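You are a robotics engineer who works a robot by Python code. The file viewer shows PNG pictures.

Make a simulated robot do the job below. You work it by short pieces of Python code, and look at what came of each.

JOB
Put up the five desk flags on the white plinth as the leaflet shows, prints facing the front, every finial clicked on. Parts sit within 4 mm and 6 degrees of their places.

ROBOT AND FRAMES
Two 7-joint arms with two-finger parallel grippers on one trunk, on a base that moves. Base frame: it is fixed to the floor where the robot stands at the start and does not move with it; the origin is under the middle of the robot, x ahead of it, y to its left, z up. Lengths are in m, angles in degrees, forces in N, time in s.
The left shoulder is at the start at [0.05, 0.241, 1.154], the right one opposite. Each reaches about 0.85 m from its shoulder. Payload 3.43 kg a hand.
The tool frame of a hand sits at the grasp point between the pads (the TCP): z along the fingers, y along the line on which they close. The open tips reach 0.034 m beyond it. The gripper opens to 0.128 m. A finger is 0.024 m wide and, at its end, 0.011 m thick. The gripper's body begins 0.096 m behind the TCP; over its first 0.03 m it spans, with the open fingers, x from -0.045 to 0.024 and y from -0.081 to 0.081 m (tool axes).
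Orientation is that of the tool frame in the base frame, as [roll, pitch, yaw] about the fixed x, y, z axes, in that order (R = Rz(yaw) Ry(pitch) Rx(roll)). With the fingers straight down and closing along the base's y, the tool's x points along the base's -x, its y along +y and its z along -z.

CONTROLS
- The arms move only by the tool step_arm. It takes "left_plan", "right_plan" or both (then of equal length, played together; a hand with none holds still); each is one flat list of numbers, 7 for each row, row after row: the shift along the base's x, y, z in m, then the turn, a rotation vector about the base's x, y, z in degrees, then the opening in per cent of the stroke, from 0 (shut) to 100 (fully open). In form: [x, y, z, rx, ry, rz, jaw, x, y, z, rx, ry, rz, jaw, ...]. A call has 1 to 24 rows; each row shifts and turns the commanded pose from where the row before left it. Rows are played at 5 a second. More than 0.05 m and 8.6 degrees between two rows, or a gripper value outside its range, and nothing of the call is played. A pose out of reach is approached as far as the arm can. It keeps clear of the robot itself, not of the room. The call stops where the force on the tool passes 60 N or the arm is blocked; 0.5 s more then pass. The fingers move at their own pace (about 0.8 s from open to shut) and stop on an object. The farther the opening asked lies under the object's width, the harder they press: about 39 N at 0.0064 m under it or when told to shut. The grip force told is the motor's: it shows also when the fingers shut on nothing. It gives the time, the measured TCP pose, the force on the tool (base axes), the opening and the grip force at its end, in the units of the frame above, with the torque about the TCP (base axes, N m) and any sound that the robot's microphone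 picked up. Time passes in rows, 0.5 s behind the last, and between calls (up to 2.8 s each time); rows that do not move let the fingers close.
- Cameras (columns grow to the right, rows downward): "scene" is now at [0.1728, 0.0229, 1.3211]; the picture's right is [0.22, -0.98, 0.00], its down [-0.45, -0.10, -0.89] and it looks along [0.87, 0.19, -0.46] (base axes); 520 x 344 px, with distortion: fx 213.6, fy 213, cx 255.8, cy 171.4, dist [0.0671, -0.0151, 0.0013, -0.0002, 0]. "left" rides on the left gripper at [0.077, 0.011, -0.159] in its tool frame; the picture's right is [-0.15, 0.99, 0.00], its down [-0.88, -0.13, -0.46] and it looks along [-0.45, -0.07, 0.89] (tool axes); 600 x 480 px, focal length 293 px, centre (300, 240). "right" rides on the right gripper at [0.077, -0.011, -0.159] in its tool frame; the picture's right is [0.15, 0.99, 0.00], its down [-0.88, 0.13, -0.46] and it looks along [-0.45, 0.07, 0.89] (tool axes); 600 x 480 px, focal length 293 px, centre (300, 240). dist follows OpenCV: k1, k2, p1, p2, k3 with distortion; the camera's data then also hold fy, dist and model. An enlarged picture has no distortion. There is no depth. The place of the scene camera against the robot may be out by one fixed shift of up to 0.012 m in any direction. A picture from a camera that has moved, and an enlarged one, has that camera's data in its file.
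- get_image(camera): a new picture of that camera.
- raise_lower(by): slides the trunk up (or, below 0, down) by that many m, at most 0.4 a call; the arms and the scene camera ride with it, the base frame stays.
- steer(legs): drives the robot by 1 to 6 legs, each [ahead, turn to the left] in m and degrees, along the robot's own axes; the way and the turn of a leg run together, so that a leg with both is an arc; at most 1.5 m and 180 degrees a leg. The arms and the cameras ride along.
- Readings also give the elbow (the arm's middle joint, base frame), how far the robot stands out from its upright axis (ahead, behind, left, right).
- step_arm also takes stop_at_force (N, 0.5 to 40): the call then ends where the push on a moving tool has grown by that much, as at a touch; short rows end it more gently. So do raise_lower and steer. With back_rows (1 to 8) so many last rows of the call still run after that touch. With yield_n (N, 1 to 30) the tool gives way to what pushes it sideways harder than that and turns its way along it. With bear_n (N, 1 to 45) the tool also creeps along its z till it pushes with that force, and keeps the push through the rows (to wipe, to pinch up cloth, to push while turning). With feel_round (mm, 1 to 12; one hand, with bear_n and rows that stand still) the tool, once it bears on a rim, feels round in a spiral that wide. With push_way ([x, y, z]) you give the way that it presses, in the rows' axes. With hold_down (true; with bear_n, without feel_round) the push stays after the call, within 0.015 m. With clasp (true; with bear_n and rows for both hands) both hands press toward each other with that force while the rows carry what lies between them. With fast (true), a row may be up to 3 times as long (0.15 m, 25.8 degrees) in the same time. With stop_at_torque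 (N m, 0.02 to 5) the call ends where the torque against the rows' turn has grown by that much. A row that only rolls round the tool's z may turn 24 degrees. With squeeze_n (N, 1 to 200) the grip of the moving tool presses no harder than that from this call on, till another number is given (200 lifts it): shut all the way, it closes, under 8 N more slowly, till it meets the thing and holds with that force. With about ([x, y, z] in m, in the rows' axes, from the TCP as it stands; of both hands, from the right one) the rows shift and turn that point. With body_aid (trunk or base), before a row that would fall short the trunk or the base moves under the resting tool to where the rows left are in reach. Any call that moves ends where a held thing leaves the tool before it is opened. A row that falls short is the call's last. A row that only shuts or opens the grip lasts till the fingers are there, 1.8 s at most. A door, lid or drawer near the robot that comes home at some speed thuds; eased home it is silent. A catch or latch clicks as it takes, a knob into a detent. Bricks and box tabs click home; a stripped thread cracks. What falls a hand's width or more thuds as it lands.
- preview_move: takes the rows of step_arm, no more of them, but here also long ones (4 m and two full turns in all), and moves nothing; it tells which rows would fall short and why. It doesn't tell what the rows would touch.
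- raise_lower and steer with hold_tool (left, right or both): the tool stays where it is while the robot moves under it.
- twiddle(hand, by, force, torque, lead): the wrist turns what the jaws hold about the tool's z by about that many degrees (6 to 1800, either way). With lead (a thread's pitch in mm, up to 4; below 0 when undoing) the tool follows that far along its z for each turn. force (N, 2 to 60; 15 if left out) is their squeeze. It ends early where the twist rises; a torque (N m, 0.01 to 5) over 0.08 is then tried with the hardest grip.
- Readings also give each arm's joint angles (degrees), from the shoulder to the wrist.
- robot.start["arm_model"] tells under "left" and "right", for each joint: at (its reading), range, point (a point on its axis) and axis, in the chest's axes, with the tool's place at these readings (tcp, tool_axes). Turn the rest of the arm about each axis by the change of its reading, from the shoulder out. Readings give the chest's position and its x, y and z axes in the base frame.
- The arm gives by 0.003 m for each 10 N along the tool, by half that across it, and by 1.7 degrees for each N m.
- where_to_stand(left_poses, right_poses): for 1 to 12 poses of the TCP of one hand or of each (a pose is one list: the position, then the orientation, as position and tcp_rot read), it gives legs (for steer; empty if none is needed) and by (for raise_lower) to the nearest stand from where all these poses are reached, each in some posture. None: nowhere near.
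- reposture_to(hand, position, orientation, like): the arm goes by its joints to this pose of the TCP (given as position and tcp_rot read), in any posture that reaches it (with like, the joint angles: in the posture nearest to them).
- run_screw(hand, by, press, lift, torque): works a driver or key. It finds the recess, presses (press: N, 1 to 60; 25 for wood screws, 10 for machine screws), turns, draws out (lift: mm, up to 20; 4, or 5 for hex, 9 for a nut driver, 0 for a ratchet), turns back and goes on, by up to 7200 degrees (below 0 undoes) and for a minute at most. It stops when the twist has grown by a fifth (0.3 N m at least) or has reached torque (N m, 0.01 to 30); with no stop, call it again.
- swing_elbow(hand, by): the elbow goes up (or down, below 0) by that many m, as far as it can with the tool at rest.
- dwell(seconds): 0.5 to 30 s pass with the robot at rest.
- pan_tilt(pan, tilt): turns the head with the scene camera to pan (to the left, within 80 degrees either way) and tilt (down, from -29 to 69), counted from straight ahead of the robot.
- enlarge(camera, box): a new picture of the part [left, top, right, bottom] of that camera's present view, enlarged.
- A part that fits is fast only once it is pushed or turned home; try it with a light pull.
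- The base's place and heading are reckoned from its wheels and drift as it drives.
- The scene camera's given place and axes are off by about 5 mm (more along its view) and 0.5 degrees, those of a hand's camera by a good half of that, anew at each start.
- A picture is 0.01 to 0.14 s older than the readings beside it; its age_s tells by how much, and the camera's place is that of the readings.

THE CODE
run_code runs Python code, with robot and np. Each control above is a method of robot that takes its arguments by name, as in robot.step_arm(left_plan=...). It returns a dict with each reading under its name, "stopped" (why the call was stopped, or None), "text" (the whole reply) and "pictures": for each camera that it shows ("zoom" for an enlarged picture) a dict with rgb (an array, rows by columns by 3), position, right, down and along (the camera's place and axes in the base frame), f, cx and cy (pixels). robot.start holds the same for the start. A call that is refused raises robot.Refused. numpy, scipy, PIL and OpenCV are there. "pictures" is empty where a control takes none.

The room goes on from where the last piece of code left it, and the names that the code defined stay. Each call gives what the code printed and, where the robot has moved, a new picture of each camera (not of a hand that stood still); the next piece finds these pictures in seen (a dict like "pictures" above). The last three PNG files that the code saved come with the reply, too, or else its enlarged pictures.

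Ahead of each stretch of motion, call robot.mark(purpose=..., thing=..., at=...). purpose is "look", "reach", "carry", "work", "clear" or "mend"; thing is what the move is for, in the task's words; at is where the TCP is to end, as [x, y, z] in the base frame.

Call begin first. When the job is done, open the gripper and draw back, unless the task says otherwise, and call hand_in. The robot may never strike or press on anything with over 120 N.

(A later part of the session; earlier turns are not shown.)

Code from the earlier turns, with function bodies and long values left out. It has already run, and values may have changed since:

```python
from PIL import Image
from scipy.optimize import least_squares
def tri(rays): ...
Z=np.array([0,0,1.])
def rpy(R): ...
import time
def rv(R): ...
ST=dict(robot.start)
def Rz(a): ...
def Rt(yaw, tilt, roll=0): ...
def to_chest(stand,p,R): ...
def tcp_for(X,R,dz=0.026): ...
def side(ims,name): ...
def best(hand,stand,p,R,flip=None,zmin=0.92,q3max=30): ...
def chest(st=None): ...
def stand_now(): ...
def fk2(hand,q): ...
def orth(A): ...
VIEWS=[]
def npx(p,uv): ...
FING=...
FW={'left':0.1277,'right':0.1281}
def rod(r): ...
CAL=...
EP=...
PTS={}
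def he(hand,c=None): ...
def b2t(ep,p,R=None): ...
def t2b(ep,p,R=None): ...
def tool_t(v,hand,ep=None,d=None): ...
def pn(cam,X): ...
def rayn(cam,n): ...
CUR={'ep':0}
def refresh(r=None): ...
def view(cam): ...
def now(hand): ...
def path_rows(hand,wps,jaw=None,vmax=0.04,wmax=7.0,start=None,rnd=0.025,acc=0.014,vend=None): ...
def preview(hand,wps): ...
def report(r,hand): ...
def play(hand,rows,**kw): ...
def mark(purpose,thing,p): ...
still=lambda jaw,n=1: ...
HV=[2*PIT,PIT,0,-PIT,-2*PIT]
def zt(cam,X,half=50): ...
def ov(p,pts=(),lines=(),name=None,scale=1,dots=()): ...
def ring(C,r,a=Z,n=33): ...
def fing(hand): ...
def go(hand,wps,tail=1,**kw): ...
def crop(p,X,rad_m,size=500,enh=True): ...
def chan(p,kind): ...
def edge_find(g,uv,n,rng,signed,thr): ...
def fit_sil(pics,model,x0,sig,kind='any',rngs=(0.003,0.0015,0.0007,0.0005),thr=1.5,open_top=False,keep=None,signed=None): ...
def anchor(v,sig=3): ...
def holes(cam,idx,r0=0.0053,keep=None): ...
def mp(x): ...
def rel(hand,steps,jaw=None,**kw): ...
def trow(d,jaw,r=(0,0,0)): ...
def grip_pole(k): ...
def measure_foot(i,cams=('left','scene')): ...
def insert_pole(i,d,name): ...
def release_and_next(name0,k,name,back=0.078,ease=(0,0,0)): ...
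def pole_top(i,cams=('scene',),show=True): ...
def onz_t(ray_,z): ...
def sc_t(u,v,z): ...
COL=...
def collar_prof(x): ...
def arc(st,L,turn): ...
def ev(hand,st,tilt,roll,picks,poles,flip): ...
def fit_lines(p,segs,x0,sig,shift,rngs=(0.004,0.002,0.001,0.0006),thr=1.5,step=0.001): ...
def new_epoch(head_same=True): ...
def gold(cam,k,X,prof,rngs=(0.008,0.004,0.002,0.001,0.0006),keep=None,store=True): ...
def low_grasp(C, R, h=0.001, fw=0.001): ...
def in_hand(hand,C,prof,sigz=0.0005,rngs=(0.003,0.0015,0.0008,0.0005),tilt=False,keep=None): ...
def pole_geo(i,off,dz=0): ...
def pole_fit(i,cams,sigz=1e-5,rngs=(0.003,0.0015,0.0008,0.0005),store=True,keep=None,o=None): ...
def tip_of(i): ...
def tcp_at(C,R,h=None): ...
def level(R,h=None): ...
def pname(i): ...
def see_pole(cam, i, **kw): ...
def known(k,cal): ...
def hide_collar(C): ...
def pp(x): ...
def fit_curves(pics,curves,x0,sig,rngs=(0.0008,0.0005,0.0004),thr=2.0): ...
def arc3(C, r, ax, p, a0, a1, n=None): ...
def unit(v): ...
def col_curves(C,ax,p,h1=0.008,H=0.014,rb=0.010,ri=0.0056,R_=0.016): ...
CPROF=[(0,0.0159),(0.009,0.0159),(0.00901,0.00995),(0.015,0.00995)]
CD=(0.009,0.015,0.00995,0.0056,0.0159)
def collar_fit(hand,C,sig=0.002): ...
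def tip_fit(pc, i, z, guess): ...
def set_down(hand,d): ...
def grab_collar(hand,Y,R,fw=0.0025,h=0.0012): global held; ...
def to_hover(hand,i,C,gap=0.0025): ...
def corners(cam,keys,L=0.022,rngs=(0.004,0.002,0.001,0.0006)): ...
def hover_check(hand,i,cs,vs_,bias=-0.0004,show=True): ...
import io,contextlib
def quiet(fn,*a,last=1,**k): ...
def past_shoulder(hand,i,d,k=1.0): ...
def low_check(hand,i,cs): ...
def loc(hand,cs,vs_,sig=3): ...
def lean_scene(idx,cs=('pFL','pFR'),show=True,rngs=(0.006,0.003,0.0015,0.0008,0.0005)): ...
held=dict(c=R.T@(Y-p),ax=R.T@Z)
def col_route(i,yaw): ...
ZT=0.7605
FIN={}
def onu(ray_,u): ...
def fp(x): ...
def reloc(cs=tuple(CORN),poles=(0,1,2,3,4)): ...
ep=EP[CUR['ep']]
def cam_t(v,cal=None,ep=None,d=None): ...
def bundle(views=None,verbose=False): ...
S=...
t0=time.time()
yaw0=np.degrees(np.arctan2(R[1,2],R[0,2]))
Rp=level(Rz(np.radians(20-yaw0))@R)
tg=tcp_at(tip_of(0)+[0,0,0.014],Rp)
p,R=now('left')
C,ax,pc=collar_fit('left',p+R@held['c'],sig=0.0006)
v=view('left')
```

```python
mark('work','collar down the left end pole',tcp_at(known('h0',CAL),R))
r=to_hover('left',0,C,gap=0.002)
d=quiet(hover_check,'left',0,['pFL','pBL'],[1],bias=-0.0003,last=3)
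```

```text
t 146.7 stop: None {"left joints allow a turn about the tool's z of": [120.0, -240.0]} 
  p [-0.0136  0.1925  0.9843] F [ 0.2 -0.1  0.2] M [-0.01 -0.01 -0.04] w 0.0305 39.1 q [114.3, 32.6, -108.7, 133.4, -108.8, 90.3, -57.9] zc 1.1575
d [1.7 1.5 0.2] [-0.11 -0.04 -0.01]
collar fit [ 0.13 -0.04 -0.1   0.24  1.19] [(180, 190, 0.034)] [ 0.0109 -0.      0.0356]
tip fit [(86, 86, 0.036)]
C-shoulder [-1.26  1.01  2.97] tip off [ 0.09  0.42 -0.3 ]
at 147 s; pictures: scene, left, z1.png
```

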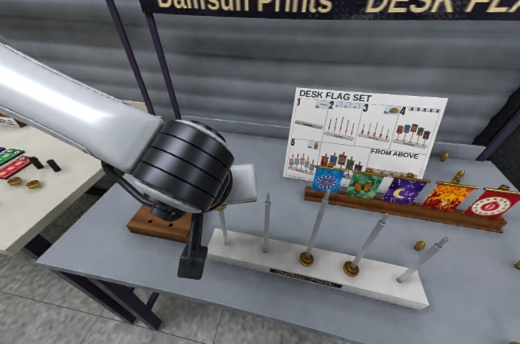

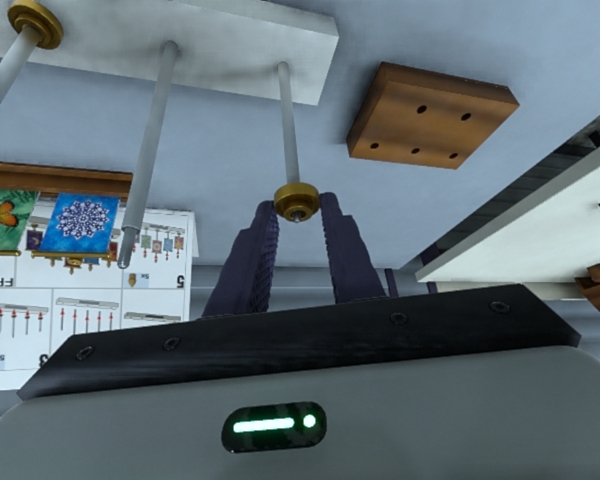

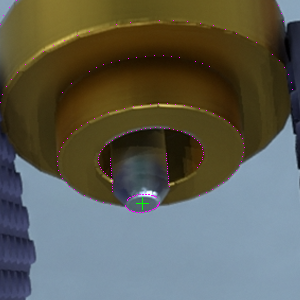

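```python
def approach_shoulder(hand,i,d,cs,vs_,bias=-0.0003):
    h=max(d[2]-0.0009,0)
    r=rel(hand,[(-d[0]*.6,-d[1]*.6,-h*.5),(-d[0]*.4,-d[1]*.4,-h*.5),(0,0,0)])
    return quiet(hover_check,hand,i,cs,vs_,bias=bias,last=2)
d=approach_shoulder('left',0,d,['pFL','pBL'],[1])
if np.linalg.norm(d[:2])<0.0009:
    r=past_shoulder('left',0,d*[0.8,0.8,1])
    if r['stopped']: d=quiet(hover_check,'left',0,['pFL','pBL'],[1],bias=-0.0003,last=2)
```

```text
t 147.3 stop: None {"left joints allow a turn about the tool's z of": [120.0, -240.0]} 
  p [-0.0116  0.1908  0.9829] F [ 0.3 -0.1 -0.7] M [ 0.03 -0.01  0.  ] w 0.0305 38.8 q [114.0, 32.2, -108.8, 132.9, -109.1, 90.2, -57.8] zc 1.1575
d [ 1.   1.4 -0.2] [-0.08 -0.03 -0.05]
tip fit [(86, 86, 0.037)]
C-shoulder [ 0.21 -0.73  1.13] tip off [-0.02  0.42 -0.3 ]
t 148.9 stop: None {"left joints allow a turn about the tool's z of": [120.0, -240.0]} 
  p [-0.0119  0.1915  0.9686] F [-0.4  0.  -0.5] M [-0.02 -0.02  0.01] w 0.0305 39.6 q [112.3, 31.9, -110.4, 133.2, -111.8, 89.6, -56.6] zc 1.1575
[ -1.194   -1.0297 -13.1455]
at 149 s; pictures: scene, left, z1.png
```

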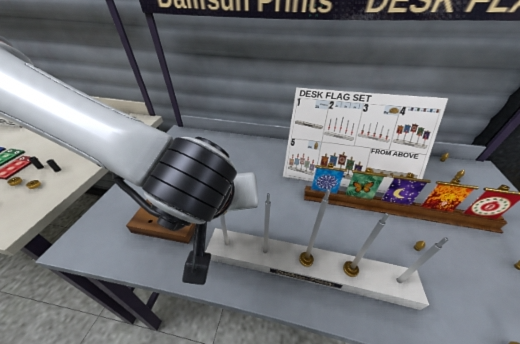

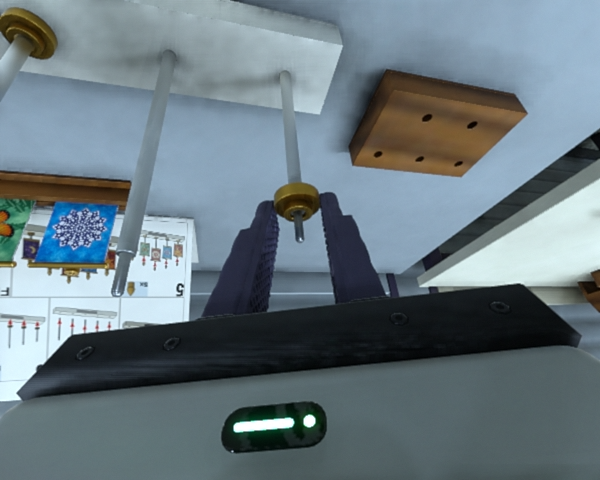

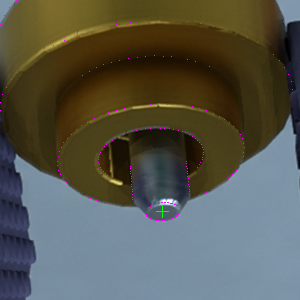

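```python
p,R=now('left');X=known('h0',CAL)
r=go('left',[(np.r_[p[:2]+[0.0003,-0.0002],tcp_at(X+[0,0,0.02],R)[2]],R)],vmax=0.02,acc=0.007,vend=0.005)
d=low_check('left',0,['pFL','pBL'])
if np.linalg.norm(d[:2])<0.003 and 0.012<d[2]<0.028:
    r=set_down('left',d-[0,0.0003,0]);p,R=now('left');print((p+R@held['c']-X)*1000)
```

```text
t 151.0 stop: None {"left joints allow a turn about the tool's z of": [140.0, -260.0]} 
  p [-0.0106  0.1913  0.851 ] F [ 0.8 -0.  -0.4] M [ 0.02 -0.01 -0.01] w 0.0305 38.3 q [97.6, 26.8, -122.8, 128.2, -132.0, 85.0, -47.3] zc 1.1584
  rows 10 err mm [ 1.  -0.  -0.7] deg [-0.05 -0.01  0.11]
left pFL [-1.15 -1.61] (38, 38, 0.01) True
left pBL [ 5.85 -1.55] (16, 38, 0.04) False
d [0.3 1.  0.9] [ 0.02  0.   -0.01]
collar fit [-0.25 -0.14  0.1   5.83  3.82] [(167, 190, 0.043)] [ 0.0111 -0.      0.0352]
C-hole [ 0.19 -0.37 20.31] [0.0063 0.008  0.9999]
t 152.3 stop: None {"left joints allow a turn about the tool's z of": [140.0, -260.0]} 
  p [-0.0123  0.192   0.8314] F [ 0.2 -0.3  0.2] M [ 0.01 -0.01  0.  ] w 0.0305 38.7 q [95.0, 26.0, -124.5, 126.8, -135.0, 84.4, -46.0] zc 1.1584
[-1.6649 -0.5004 -0.3224]
at 152 s; pictures: scene, left, z1.png
```

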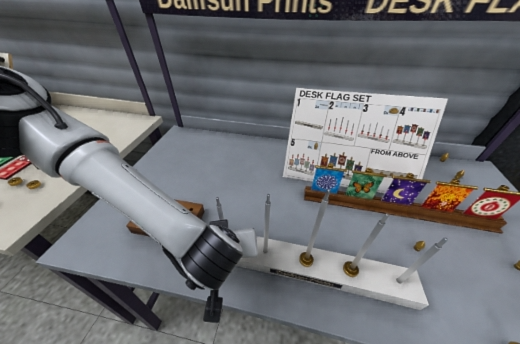

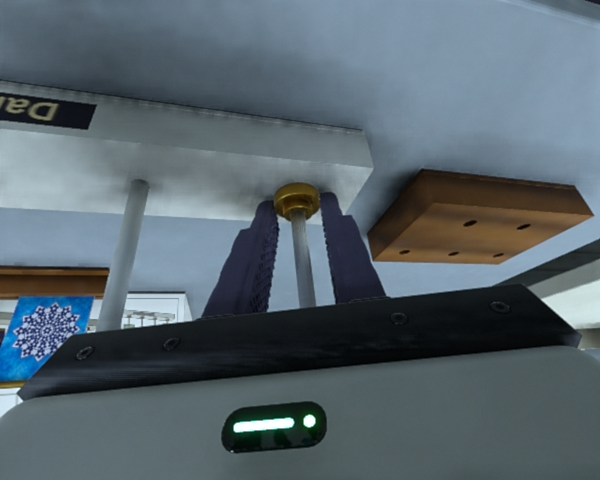

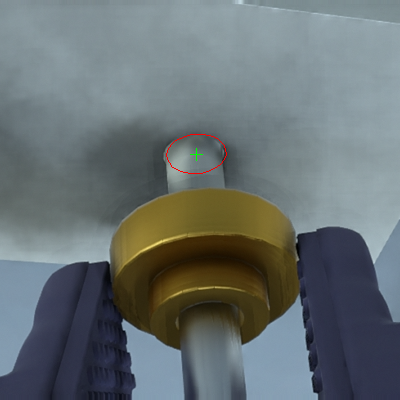

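```python
p,R=now('left');park=np.array([-0.05,0.36,1.04]);Rk=Rt(5,35,180)
wps=[(p+[-0.01,-0.003,0.19],R,42),(park,Rk)];t=preview('left',wps);print(t)
if 'every' in t:
    mark('clear','collar',park)
    r=play('left',trow((0.0006,0,0),0)+still(42,2)+path_rows('left',wps,vmax=0.045,rnd=0.03))
lean_scene([0,1,2,3,4])
COL['c4']=np.array([-0.0421,-0.5267,ZT]);st=stand_now();print(st)
q0=np.array(ST['right_joint angles'])
for yaw in(-20,0):
    Rc4=Rt(yaw,35,180);pre=low_grasp(COL['c4'],Rc4)+[-0.01,0,0.10]
    s,qq=best('right',st,pre,Rc4,-1);c,A=chest()
    path=np.array([b2t(EP[CUR['ep']],c+A@fk2('right',q0+(qq-q0)*t)[0]) for t in np.linspace(0,1,9)])
    print(yaw,round(s),qq.round(),np.linalg.norm(path-np.linspace(path[0],path[-1],9),axis=1).max().round(3),path.min(0),path.max(0))
for yaw in(20,40,60):
    R_=Rt(yaw,35,180);print(yaw,[(round(s),q.round()) for s,q in [best('right',st,tcp_for([0,HV[4],z],R_),R_,-1) for z in(0.8,0.99)]])
```

```text
left hand would fall short: row 2 (row 2: joint 4 at its end (1 is at the shoulder); short by 0.096 m and 9.0 degrees; the last pose is in reach with the trunk moved by -0.05 m; with body_aid the robot looks for a place from which the rows are in reach)
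pole 0 ['scene'] off mm [0.75 3.88] dz -0.0 [(231, 0.06)]
pole 1 ['scene'] off mm [ 0.2 -0.1] dz -0.0 [(230, 0.08)]
pole 2 ['scene'] off mm [0.01 0.46] dz 0.0 [(232, 0.06)]
pole 3 ['scene'] off mm [ 0.45 -0.18] dz -0.0 [(230, 0.04)]
pole 4 ['scene'] off mm [ 0.1  -0.43] dz -0.0 [(230, 0.05)]
(np.float64(-0.4360779792467898), np.float64(0.054243119527146846), np.float64(-1.9620110651389167), np.float64(1.1573))
-20 29 [-17.  45.  41. 115.  48. -85.   8.] 0.046 [-0.0586 -0.5258  0.896 ] [-0.0175 -0.3809  0.9993]
0 37 [-26.  52.  46. 107.  68. -77. -14.] 0.058 [-0.0586 -0.5295  0.896 ] [-0.0134 -0.3809  0.9993]
20 [(14, array([ -3.,   4.,   9., 130.,  21., -95., -21.])), (8, array([  34.,   47.,  -10.,  136.,   62., -106.,   27.]))]
40 [(22, array([ -0.,  23.,   7., 122.,  45., -92., -29.])), (16, array([ 32.,  55.,  -7., 128.,  78., -95.,   4.]))]
60 [(32, array([  7.,  45.,  -7., 112.,  70., -80., -40.])), (27, array([ 40.,  63., -19., 117.,  95., -87., -20.]))]
at 152 s; pictures: scene, z1.png
```

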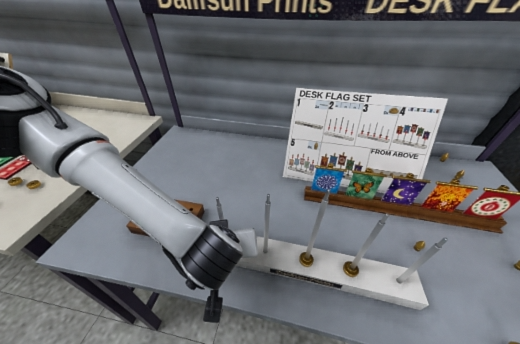

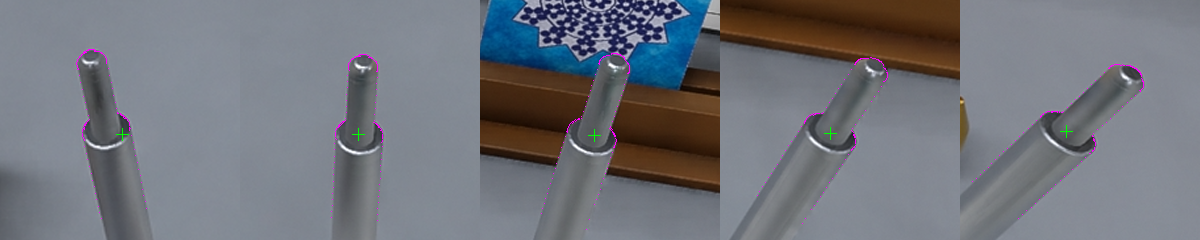

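```python
p,R=now('left');park=np.array([0.0,0.35,1.03]);Rk=Rt(10,20,180)
wps=[(p+[-0.006,-0.002,0.19],R,42),(park,Rk)];t=preview('left',wps);print(t)
if 'every' in t:
    mark('clear','collar',park)
    r=play('left',trow((0.0003,-0.0009,0),0)+still(42,2)+path_rows('left',wps,vmax=0.045,rnd=0.03))
lean_scene([0,1,2,3,4]);print(ST['stands out'])
```

```text
every row is in reach
t 156.1 stop: None {"left joints allow a turn about the tool's z of": [50.0, -280.0]} 
  p [-0.0008  0.3495  1.0307] F [-0.   1.  -0.4] M [0.04 0.03 0.01] w 0.054 0.1 q [120.0, 70.2, -103.8, 125.5, -92.0, 88.1, -114.2] zc 1.1575
pole 0 ['scene'] off mm [ 0.1 -0.3] dz -0.0 [(231, 0.07)]
pole 1 ['scene'] off mm [ 0.13 -0.2 ] dz -0.0 [(230, 0.05)]
pole 2 ['scene'] off mm [-0.11  0.4 ] dz 0.0 [(225, 0.06)]
pole 3 ['scene'] off mm [ 0.4  -0.22] dz -0.0 [(225, 0.04)]
pole 4 ['scene'] off mm [ 0.04 -0.42] dz -0.0 [(229, 0.05)]
[0.455, 0.28, 0.591, 0.586]
at 156 s; pictures: scene, left, z1.png
```

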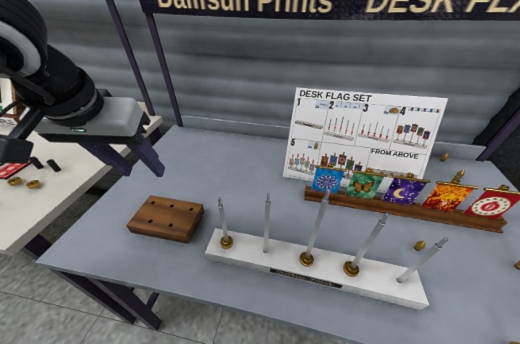

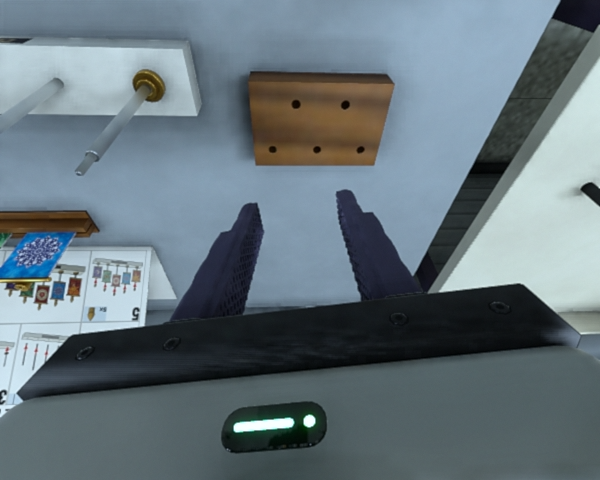

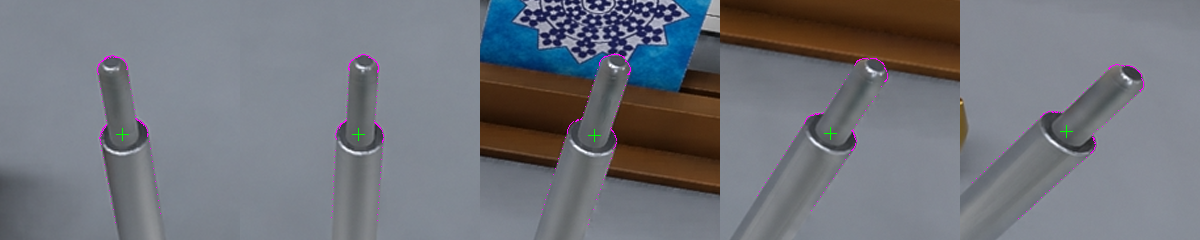

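```python
def repost(hand,p,R,like):
    pb,Rb=t2b(EP[CUR['ep']],p,R)
    r=robot.reposture_to(hand=hand,position=[float(x) for x in pb],orientation=[float(x) for x in rpy(Rb)],like=[float(x) for x in like]);refresh(r);report(r,hand)
    p2,R2=now(hand);print('  err',((p2-p)*1000).round(1),np.degrees(rv(R2@R.T)).round(2));return r
Rc4=Rt(8,35,180);g=low_grasp(COL['c4'],Rc4,h=0.0012,fw=0.0025);pre=g+[-0.015,0,0.11]
s,qq=best('right',stand_now(),pre,Rc4,-1);print(s,qq.round())
mark('reach','collar',g)
r=repost('right',pre,Rc4,qq)
Y,pc=gold('right','c4',COL['c4'],CPROF)
p,R=now('right');held=dict(c=R.T@(Y-p),ax=R.T@Z);C,ax,pc=collar_fit('right',Y,sig=0.004);print(C)
ov(pc,dots=pc['dots'],name='z1.png')
```

```text
35.485141328541175 [-26.  54.  49. 103.  75. -80. -24.]
t 158.8 stop: None  
  p [-0.0712 -0.5279  0.9058] F [-0.3  0.9 -0.1] M [ 0.   -0.02 -0.01] w 0.1281 0.0 q [-26.5, 52.1, 50.3, 104.5, 74.3, -80.8, -24.3] zc 1.1571
  err [-1.8  0.5 -0.5] [-0.09 -0.15  0.08]
right c4 [-0.0439 -0.5278  0.7605] [(171, 0.08)]
collar fit [  0.94   0.19  -0.49 -20.93  -9.77] [(190, 190, 0.049)] [ 0.0611 -0.0034  0.1353]
[-0.043  -0.5276  0.76  ]
at 159 s; pictures: scene, right, z1.png
```

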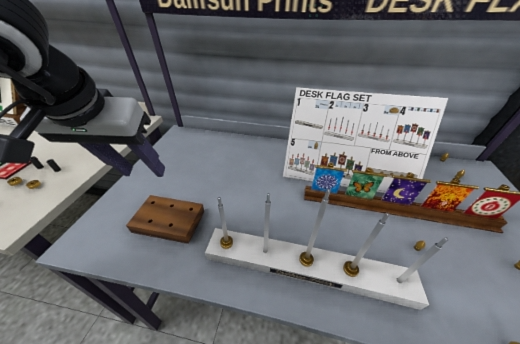

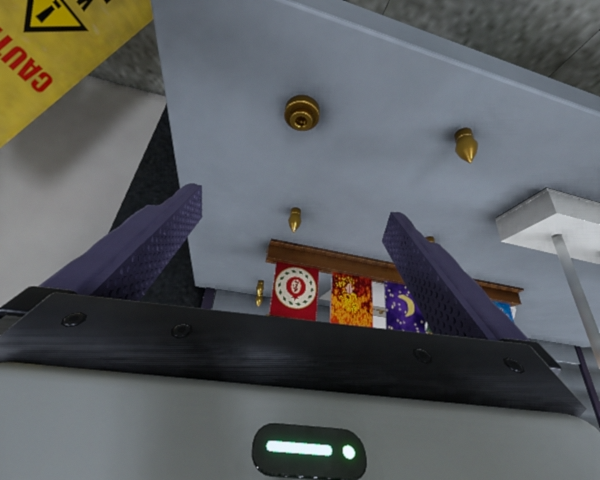

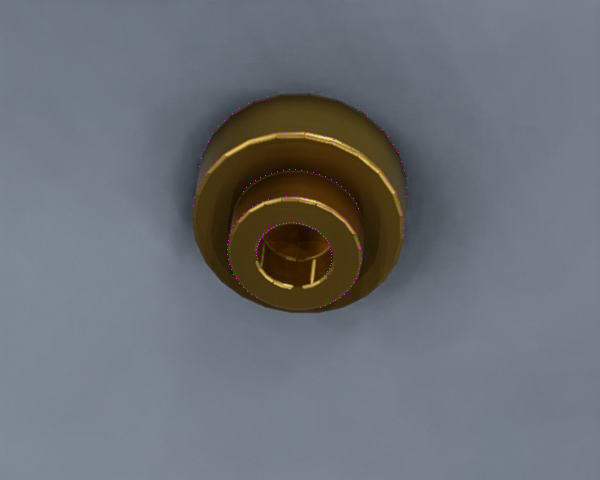

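```python
corners('right',['pFR','pBR'])
q=zt('right',FIN['f3']+[0,0,.018],50)
x,info=fit_sil([q],lambda x:(FIN['f3']+[x[0],x[1],0],Z,fp(x[2:])),[0,0,0.007,0.012,0.020,0.0085,0.030,0.004,0.035],[.005,.005,.002,.004,.004,.002,.004,.003,.004],kind='gold',rngs=(0.005,0.003,0.0015,0.0007),thr=2);print(x,info)
q2=zt('right',FIN['f2']+[0,0,.018],50);q3=zt('right',FIN['f5']+[0,0,.018],50)
side([ov(crop(q,FIN['f3']+[0,0,.018],0.025,400,False),dots=q['dots']),ov(crop(q2,FIN['f2']+[0,0,.018],0.025,400,False),[FIN['f2']]),ov(crop(q3,FIN['f5']+[0,0,.018],0.06,400,False),[FIN['f5'],FIN['f4'],COL['c5']])],'z1.png')
bundle(verbose=True)
Y=onz_t(rayn(cam_t(view('right')),view('right')['obs']['c4']),ZT);print(Y,PTS['c4'])
g=low_grasp(Y,Rc4,h=0.0012,fw=0.0025)
r=go('right',[(g+[-0.003,0,0.05],Rc4,42),(g+[0,0,0.012],Rc4)],vmax=0.02,acc=0.008,vend=0.005)
Y,pc=gold('right','c4',Y,CPROF);p,R=now('right');held=dict(c=R.T@(Y-p),ax=R.T@Z);C,ax,pc=collar_fit('right',Y,sig=0.004);print(C)
```

```text
right pFR [-1.68 -1.49] (38, 38, 0.02) True
right pBR [-1.66 -1.52] (38, 38, 0.01) True
[-0.0016  0.0007  0.0073  0.0084  0.0196  0.0087  0.0279  0.0054  0.0355] [(231, 0.06)]
scene 143.1 rms 0.46 d [ 0. -0. -0.] [-0.  0. -0.]
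right 143.1 rms 0.39 d [-0.4  0.1 -0.1] [0.01 0.03 0.02]
left 144.9 rms 0.58 d [0.1 0.1 0. ] [-0.02  0.01  0.01]
left 146.7 rms 0.36 d [0.5 0.  0.2] [-0.02 -0.03 -0.  ]
left 147.3 rms 0.34 d [-0.1 -0.1 -0.2] [-0.01 -0.   -0.01]
left 151.0 rms 0.2 d [-0.1  0.3  0. ] [0.01 0.   0.  ]
scene 152.3 rms 0.24 d [-0. -0.  0.] [-0.  0. -0.]
scene 156.1 rms 0.26 d [-0. -0. -0.] [-0.  0. -0.]
right 158.8 rms 0.48 d [ 0.3 -0.   0.2] [-0.02 -0.02  0.02]
cost 105.8 ('left', array([ 1.4,  0.9, -1.5]), array([ 0.01, -0.1 , -0.01])) ('right', array([1.5, 1.5, 2.3]), array([0.11, 0.25, 0.25])) ('scene', array([ 1.7, -1.4,  6.7]), array([-0.28, -0.03,  0.09])) [ 7.3225 -3.4709 -0.6613]
[0.0116 0.0338 0.0008] [0.0982] [0.796] [(array([0.6623, 0.0645, 0.2842]), array([-0.0001, -0.0003, -0.    ]))]
[-0.0426 -0.5267  0.7605] [-0.0422 -0.5267  0.7603]
t 161.0 stop: None {"right joints allow a turn about the tool's z of": [310.0, -140.0]} 
  p [-0.0545 -0.5288  0.8098] F [-0.5  0.3 -0.8] M [ 0.01  0.01 -0.01] w 0.0535 0.1 q [-23.0, 47.6, 37.1, 95.9, 69.4, -68.7, -31.2] zc 1.1571
  rows 9 err mm [ 0.4 -0.4  1.5] deg [-0.17 -0.07  0.15]
right c4 [-0.042  -0.527   0.7605] [(198, 0.18)]
collar fit [  1.17   0.26  -0.7  -35.42  -7.97] [(185, 190, 0.072)] [0.0173 0.0003 0.0489]
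[-0.0408 -0.5267  0.7598]
at 161 s; pictures: scene, right, z1.png
```

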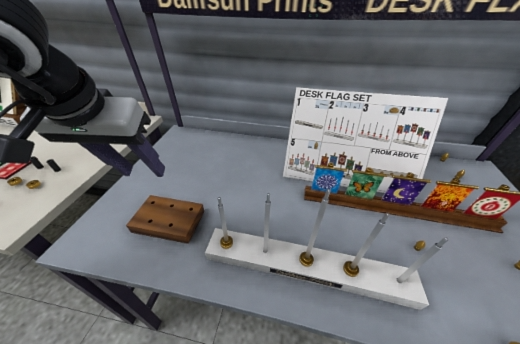

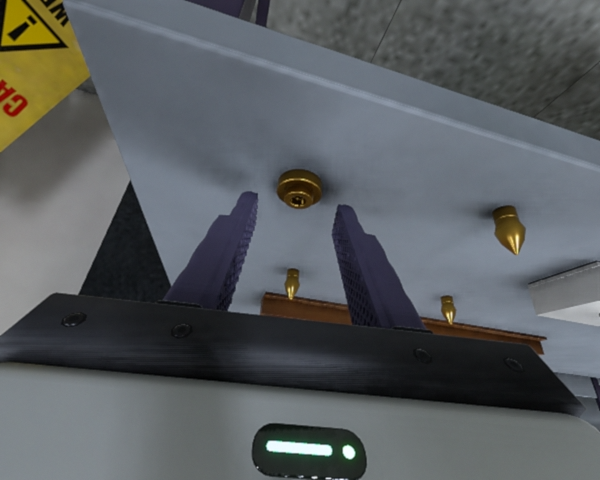

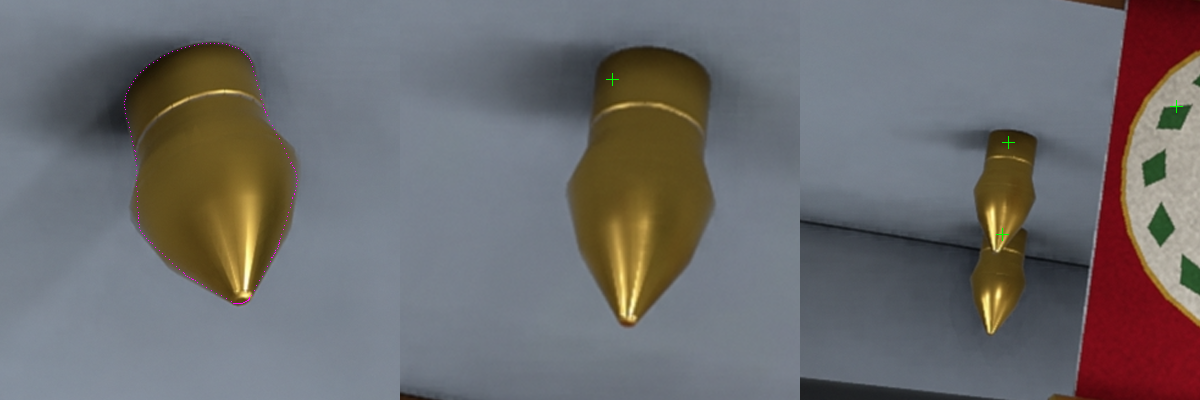

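```python
def collar_fit(hand,C,sig=0.002,st=0.004):
    p,R=now(hand);pc=zt(hand,C+[0,0,0.012],50);ax0=R@held['ax']
    x,info=fit_curves([pc],lambda x,p:col_curves(C+x[:3],unit(ax0+[x[3],x[4],0]),p,*CD),[0,0,0,0,0],[sig,sig,sig,st,st],rngs=(0.0015,0.0008,0.0005,0.0004))
    print('collar fit',(x*1000).round(2),info,R.T@(C+x[:3]-p));return C+x[:3],unit(ax0+[x[3],x[4],0]),pc
C,ax,pc=collar_fit('right',Y,sig=0.004,st=1e-4);print(C)
w=[x for x in VIEWS if 'c4' in x['obs'] and x['cam']=='right' and x['ep']==2];print(tri([rayn(cam_t(x),x['obs']['c4']) for x in w]))
pc=grab_collar('right',np.r_[Y[:2]+[0.0003,0],0.7602],Rc4)
ov(pc,[],fing('right'),dots=pc['dots'],name='z1.png')
p,R=now('right');yaw0=np.degrees(np.arctan2(R[1,2],R[0,2]))
Rp=level(Rz(np.radians(45-yaw0))@R);tg=tcp_at(tip_of(4)+[0,0,0.014],Rp)
wps=[(p+[0,0.005,0.06],R),(tg+[-0.015,-0.09,0.04],Rp),(tg+[0,-0.005,0.02],Rp),(tg,Rp)]
print(preview('right',wps+[(tcp_at(known('h4',CAL),Rp),Rp)]))
```

```text
collar fit [ 0.75  0.18 -0.78  0.    0.01] [(184, 190, 0.048)] [0.0177 0.0002 0.0487]
[-0.0412 -0.5268  0.7597]
(array([-0.0422, -0.5268,  0.7603]), [np.float64(0.00010755207540514752), np.float64(0.00028212175099157576), np.float64(0.00034074627284653406)])
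t 162.0 stop: None {"right joints allow a turn about the tool's z of": [310.0, -140.0]} 
  p [-0.054  -0.529   0.7953] F [-0.9  0.1  0.2] M [0. 0. 0.] w 0.0535 0.1 q [-22.4, 46.8, 35.5, 94.3, 69.0, -67.1, -32.6] zc 1.1571
t 163.6 stop: None {'left_mean force': [0.07, 0.08, 0.04], 'right_mean force': [-0.06, -0.19, -0.08], "right joints allow a turn about the tool's z of": [310.0, -140.0]} 
  p [-0.054  -0.5293  0.7946] F [-0.5  0.2  0. ] M [-0.01 -0.01  0.02] w 0.0309 39.1 q [-22.2, 46.9, 35.4, 93.9, 69.3, -67.3, -32.6] zc 1.1571
collar fit [-1.14 -0.27  0.8   4.56 -0.13] [(182, 190, 0.039)] [ 0.0101 -0.0001  0.036 ]
[-0.0002 -0.0005 -0.0009] {'c': array([ 0.0101, -0.0001,  0.036 ]), 'ax': array([-0.5729,  0.0051, -0.8196])}
every row is in reach
at 164 s; pictures: scene, right, z1.png
```

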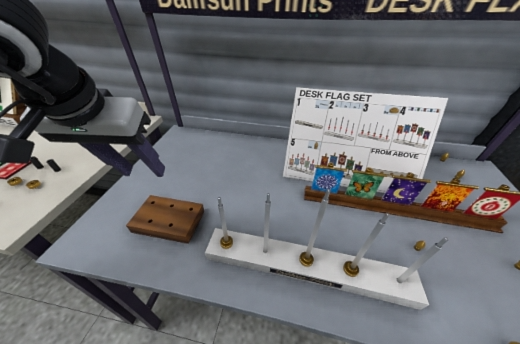

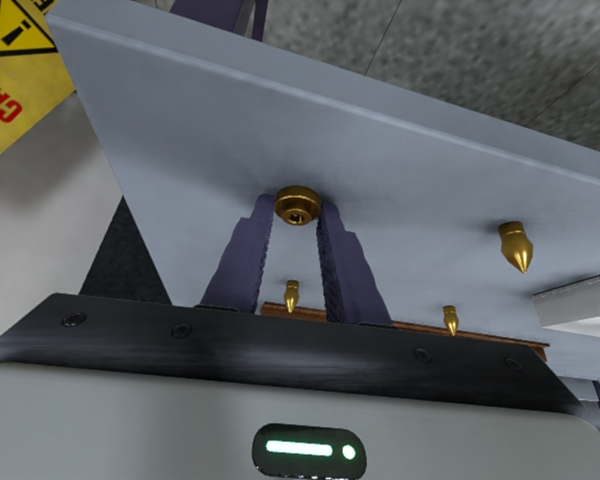

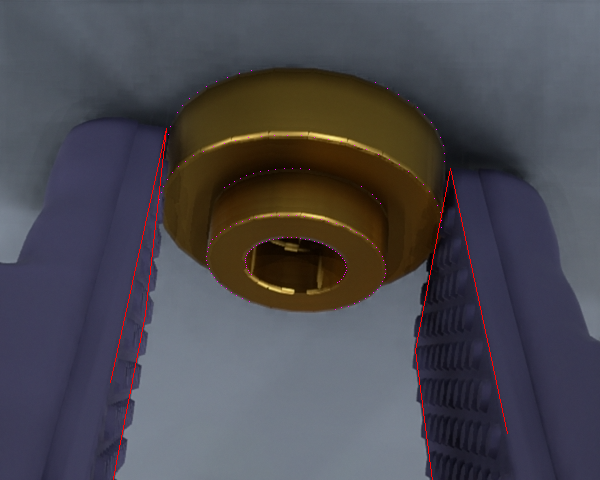

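```python
mark('carry','collar',tcp_at(known('h4',CAL),Rp))
r=go('right',wps,vmax=0.04,rnd=0.04,vend=0.005)
quiet(loc,'right',['pFR','pBR'],[3,4])
p,R=now('right');C,ax,pc=collar_fit('right',p+R@held['c'],sig=0.0006);print('C-tip',(C-tip_of(4))*1000)
v=view('right');print({k:((pn(cam_t(v),known(k,CAL))-n)*250).round(2) for k,n in v['obs'].items() if known(k,CAL) is not None})
ov(pc,[tip_of(4)],dots=pc['dots'],name='z1.png')
```

```text
t 167.1 stop: None {"right joints allow a turn about the tool's z of": [220.0, -170.0]} 
  p [-0.0098 -0.203   1.0181] F [ 1.  -0.1 -0.2] M [ 0.02 -0.02  0.  ] w 0.0309 39.6 q [-20.5, 111.0, 23.2, 126.8, 108.9, -44.8, -3.9] zc 1.1569
  rows 16 err mm [-1.   2.1 -0.2] deg [-0.41 -0.06 -0.28]
right pFR [0. 0.] (0, 38, 9) False
d [ 0.  -0.5  0.7] [ 0.09 -0.11  0.07]
collar fit [ 0.02 -0.04  0.1   1.66  2.11] [(176, 190, 0.04)] [ 0.0101 -0.0002  0.0359]
C-tip [-0.8359  1.2712 14.5698]
{'pBR': array([-0.  ,  0.01]), 'V3': array([0.01, 0.02]), 'V4': array([-0.01, -0.02])}
at 167 s; pictures: scene, right, z1.png
```

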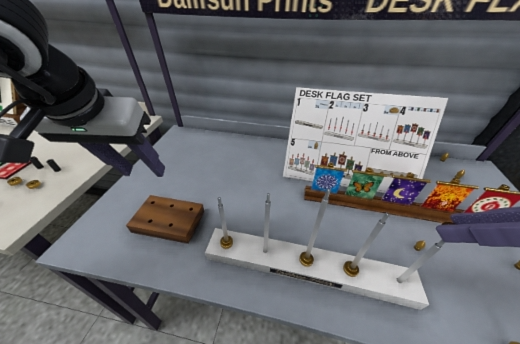

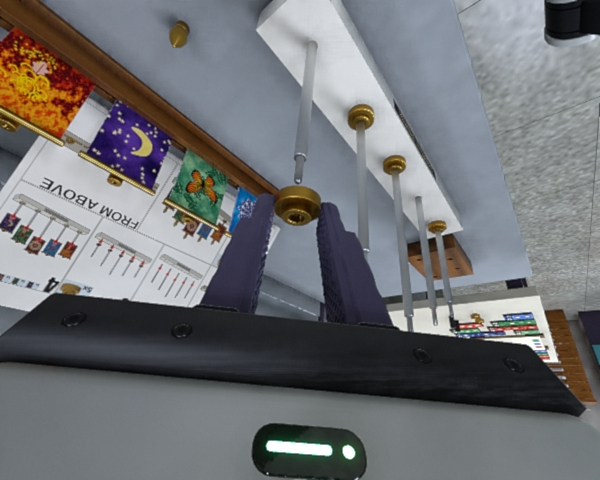

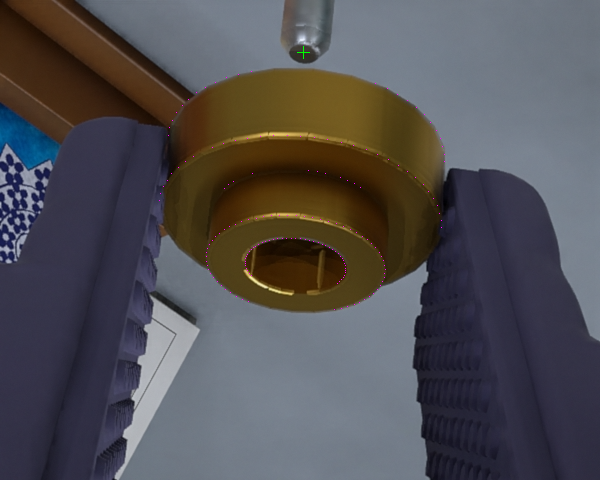

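```python
mark('work','collar down the right end pole',tcp_at(known('h4',CAL),R))
r=to_hover('right',4,C,gap=0.002)
d=quiet(hover_check,'right',4,['pFR','pBR'],[3],bias=-0.0003,last=2)
if not r['stopped'] and np.linalg.norm(d[:2])>0.0006: d=approach_shoulder('right',4,d,['pFR','pBR'],[3])
if not r['stopped'] and np.linalg.norm(d[:2])<0.0009:
    r=past_shoulder('right',4,d*[0.8,0.8,1])
    if r['stopped']: d=quiet(hover_check,'right',4,['pFR','pBR'],[3],bias=-0.0003,last=2)
```

```text
t 169.1 stop: None {"right joints allow a turn about the tool's z of": [220.0, -170.0]} 
  p [-0.0073 -0.2056  0.9836] F [-0.1 -0.3  1.2] M [0.01 0.01 0.  ] w 0.0309 39.0 q [-25.1, 111.0, 20.7, 127.1, 103.9, -39.3, -3.3] zc 1.1569
d [-0.3 -0.   0.2] [-0.07 -0.09  0.04]
tip fit [(86, 86, 0.044)]
C-shoulder [ 1.19 -1.32  2.76] tip off [ 0.35  0.67 -0.3 ]
t 170.0 stop: None {"right joints allow a turn about the tool's z of": [220.0, -170.0]} 
  p [-0.0084 -0.2046  0.9819] F [ 0.  -0.2 -0.9] M [-0.   -0.04  0.01] w 0.0309 39.2 q [-25.3, 111.2, 20.6, 127.4, 103.4, -39.0, -2.8] zc 1.1569
d [-0.3  0.7 -0.1] [-0.06 -0.1   0.01]
tip fit [(86, 86, 0.031)]
C-shoulder [0.29 0.46 0.74] tip off [ 0.12  0.61 -0.3 ]
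t 171.4 stop: stopped in row 5 (right hand): the force on the tool changed by as much as was asked; the commanded pose now lies on the row's line, as far along as the tool got {"right joints allow a turn about the tool's z of": [220.0, -170.0], 'stopped in row 5 (right hand)': "the force on the tool changed by as much as was asked; the commanded pose now lies on the row's line, as far along as the tool got"} 
  p [-0.0078 -0.2035  0.9809] F [-1.1 -0.1  0. ] M [ 0.01  0.05 -0.03] w 0.0309 39.0 q [-25.8, 111.6, 20.8, 127.3, 103.4, -38.6, -2.6] zc 1.1568
[ 1.0234  1.2719 -0.4651]
d [0.  0.5 0. ] [-0.09 -0.15  0.03]
tip fit [(85, 86, 0.027)]
C-shoulder [ 1.01  1.21 -0.15] tip off [ 0.32  0.66 -0.3 ]
at 171 s; pictures: scene, right, z1.png
```

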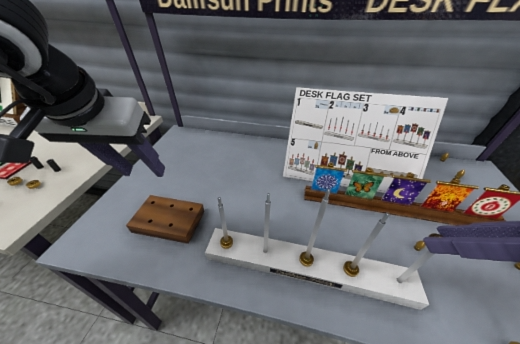

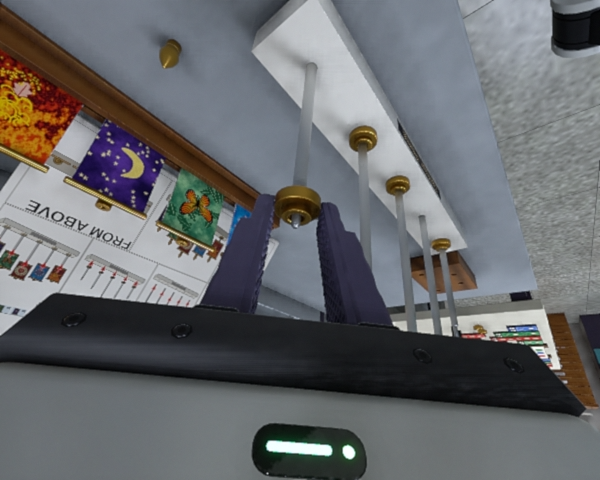

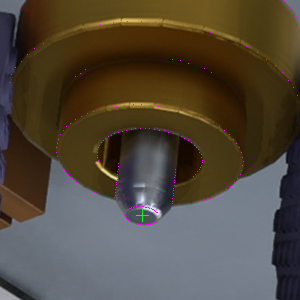

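```python
r=rel('right',[(-0.0005,-0.0006,0.0008),(-0.0004,-0.0005,0.0005),(0,0,0)])
d=quiet(hover_check,'right',4,['pFR','pBR'],[3],bias=-0.0003,last=2)
p,R=now('right');C=p+R@held['c'];ps=zt('scene',C,43)
ov(crop(ps,C,0.03,500,False),[C,known('V4',CAL)],[ring(C,0.016),ring(C+[0,0,.009],0.016),ring(known('V4',CAL)-[0,0,0.02],0.005)],name='z2.png')
```

```text
t 172.1 stop: None {"right joints allow a turn about the tool's z of": [220.0, -170.0]} 
  p [-0.0097 -0.2048  0.9827] F [ 1.1 -0.3 -0.4] M [-0.02  0.01  0.01] w 0.0309 39.5 q [-24.8, 110.8, 20.4, 127.6, 103.4, -39.4, -2.9] zc 1.1569
d [ 0.3 -0.1  0.1] [-0.05 -0.07 -0.01]
tip fit [(86, 86, 0.032)]
C-shoulder [-0.76 -0.75  1.72] tip off [ 0.46  0.78 -0.3 ]
at 172 s; pictures: scene, z1.png, z2.png
```

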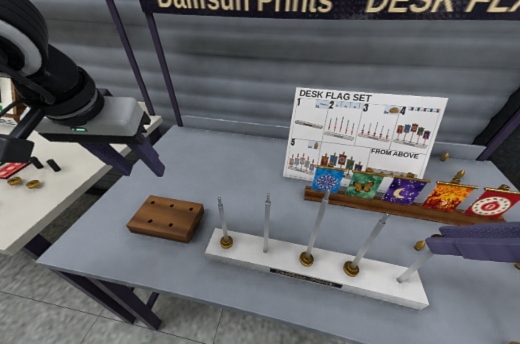

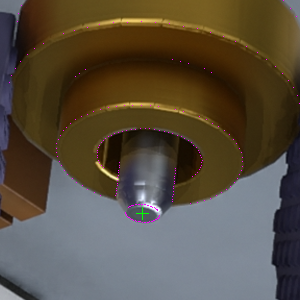

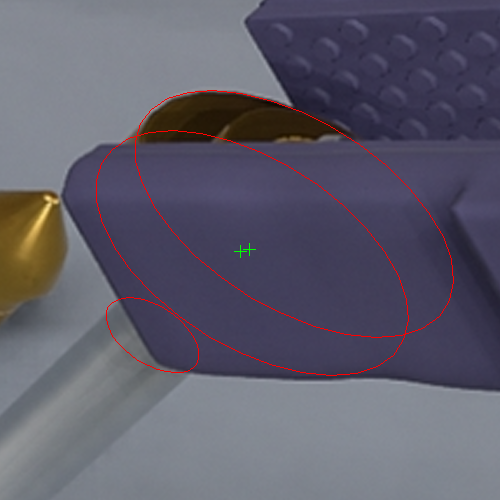

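```python
r=past_shoulder('right',4,np.array([-0.0001,-0.0001,0.0017]))
if r['stopped']: d=quiet(hover_check,'right',4,['pFR','pBR'],[3],bias=-0.0003,last=2)
```

```text
t 173.8 stop: None {"right joints allow a turn about the tool's z of": [220.0, -170.0]} 
  p [-0.0098 -0.2039  0.966 ] F [-0.5 -0.2 -0.4] M [-0.    0.02 -0.04] w 0.0309 38.9 q [-27.5, 111.4, 19.5, 127.8, 100.7, -36.3, -1.8] zc 1.1569
[ -0.9652   0.9449 -15.3513]
at 174 s; pictures: scene, right
```

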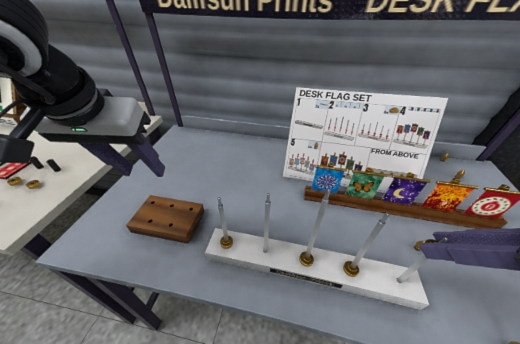

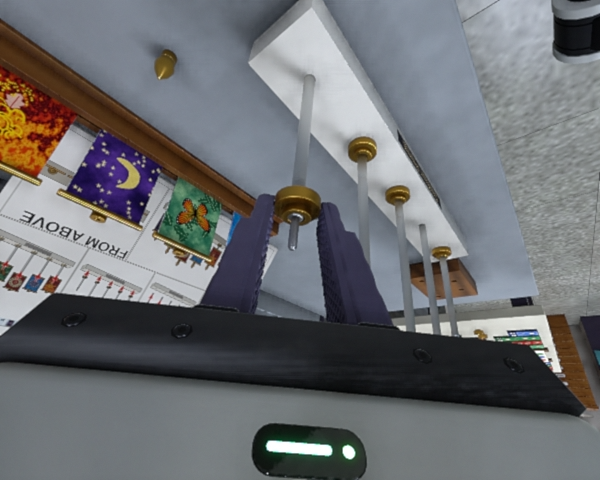

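```python
p,R=now('right');X=known('h4',CAL);tg=tcp_at(X+[0,0,0.02],R);print(preview('right',[(tg,R),(tg-[0,0,0.02],R)]))
r=go('right',[(tg,R)],vmax=0.018,acc=0.007,vend=0.005)
d=quiet(low_check,'right',4,['pFR','pBR'])
if np.linalg.norm(d[:2])<0.003 and 0.012<d[2]<0.028:
    r=set_down('right',d);p,R=now('right');print((p+R@held['c']-X)*1000)
    lean_scene([4],cs=('pFL','pBL'))
```

```text
every row is in reach
t 176.1 stop: None {"right joints allow a turn about the tool's z of": [160.0, -350.0]} 
  p [-0.0094 -0.2058  0.8516] F [-0.4 -0.3 -0.6] M [0.02 0.03 0.01] w 0.0309 39.4 q [-52.0, 117.0, 19.8, 123.3, 73.6, -17.6, 15.4] zc 1.1569
  rows 10 err mm [-0.6 -1.   0.3] deg [-0.12 -0.    0.02]
d [ 0.4 -0.1  0.6] [-0.   -0.02  0.02]
C-hole [ 0.08 -0.93 20.72] [-0.0006  0.0076  1.    ]
t 177.4 stop: None {"right joints allow a turn about the tool's z of": [160.0, -340.0]} 
  p [-0.0093 -0.2054  0.8322] F [-0.8  0.3 -0.2] M [ 0.01 -0.01  0.01] w 0.0309 38.7 q [-58.2, 116.8, 23.0, 121.7, 67.1, -16.6, 19.9] zc 1.1569
[-0.4973 -0.5438  0.8636]
pole 4 ['scene'] off mm [ 0.5  -2.29] dz -0.0 [(231, 0.07)]
at 177 s; pictures: scene, right, z1.png
```

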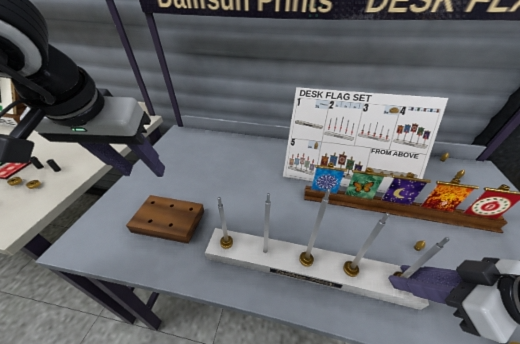

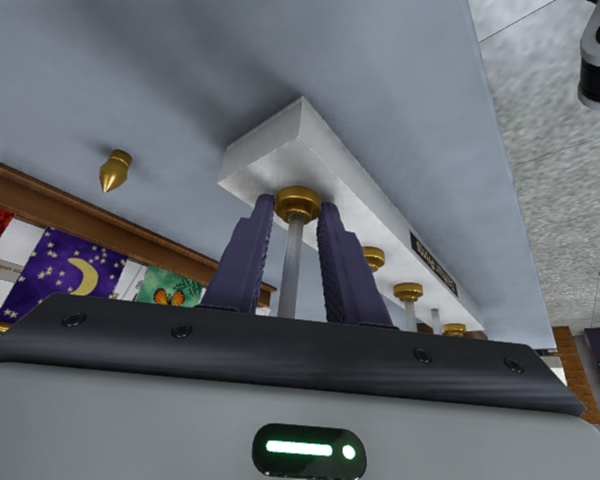

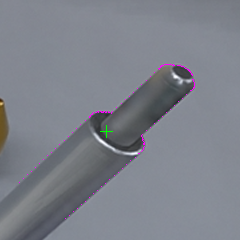

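```python
def from_robot(st,p,yaw): A=Rz(np.radians(st[2]));return np.array([st[0],st[1],0])+A@np.array(p),yaw+st[2]
p,R=now('right');st=stand_now();park,yw=from_robot(st,(0.33,-0.47,1.14),5);Rk=Rt(yw,30,180)
wps=[(p+[-0.004,-0.004,0.19],R,42),(park,Rk)];t=preview('right',wps);print(t,park)
if 'every' in t:
    mark('clear','collar',park)
    r=play('right',trow((0,0.0005,0),0)+still(42,2)+path_rows('right',wps,vmax=0.045,rnd=0.03))
lean_scene([0,1,2,3,4]);print(ST['stands out'],ST['right_elbow'],ST['left_elbow'])
def preview_at(hand,stand,wps):
    # as if the robot stood at `stand`: same poses relative to the chest
    s0=stand_now();A=Rz(np.radians(s0[2]));out=[]
    for w in wps:
        pc,Rc_=to_chest(stand,w[0],w[1]);out.append((np.array([s0[0],s0[1],s0[3]])+A@pc,A@Rc_))
    return preview(hand,out)
```

```text
every row is in reach [-0.1218 -0.4265  1.14  ]
t 181.7 stop: None {"right joints allow a turn about the tool's z of": [150.0, -180.0]} 
  p [-0.1208 -0.4238  1.1382] F [ 0.1 -0.4 -0.2] M [-0.03  0.01 -0.03] w 0.0536 0.0 q [-7.4, 75.4, 62.5, 120.1, 94.4, -115.8, 16.2] zc 1.1574
pole 0 ['scene'] off mm [ 0.08 -0.32] dz 0.0 [(234, 0.07)]
pole 1 ['scene'] off mm [ 0.14 -0.27] dz -0.0 [(231, 0.06)]
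pole 2 ['scene'] off mm [-0.09  0.31] dz 0.0 [(226, 0.06)]
pole 3 ['scene'] off mm [ 0.41 -0.28] dz -0.0 [(223, 0.04)]
pole 4 ['scene'] off mm [-0.06 -0.2 ] dz -0.0 [(225, 0.06)]
[0.455, 0.28, 0.591, 0.605] [0.418, -0.5231, 1.0958] [0.252, 0.5409, 1.2172]
at 182 s; pictures: scene, right, z1.png
```

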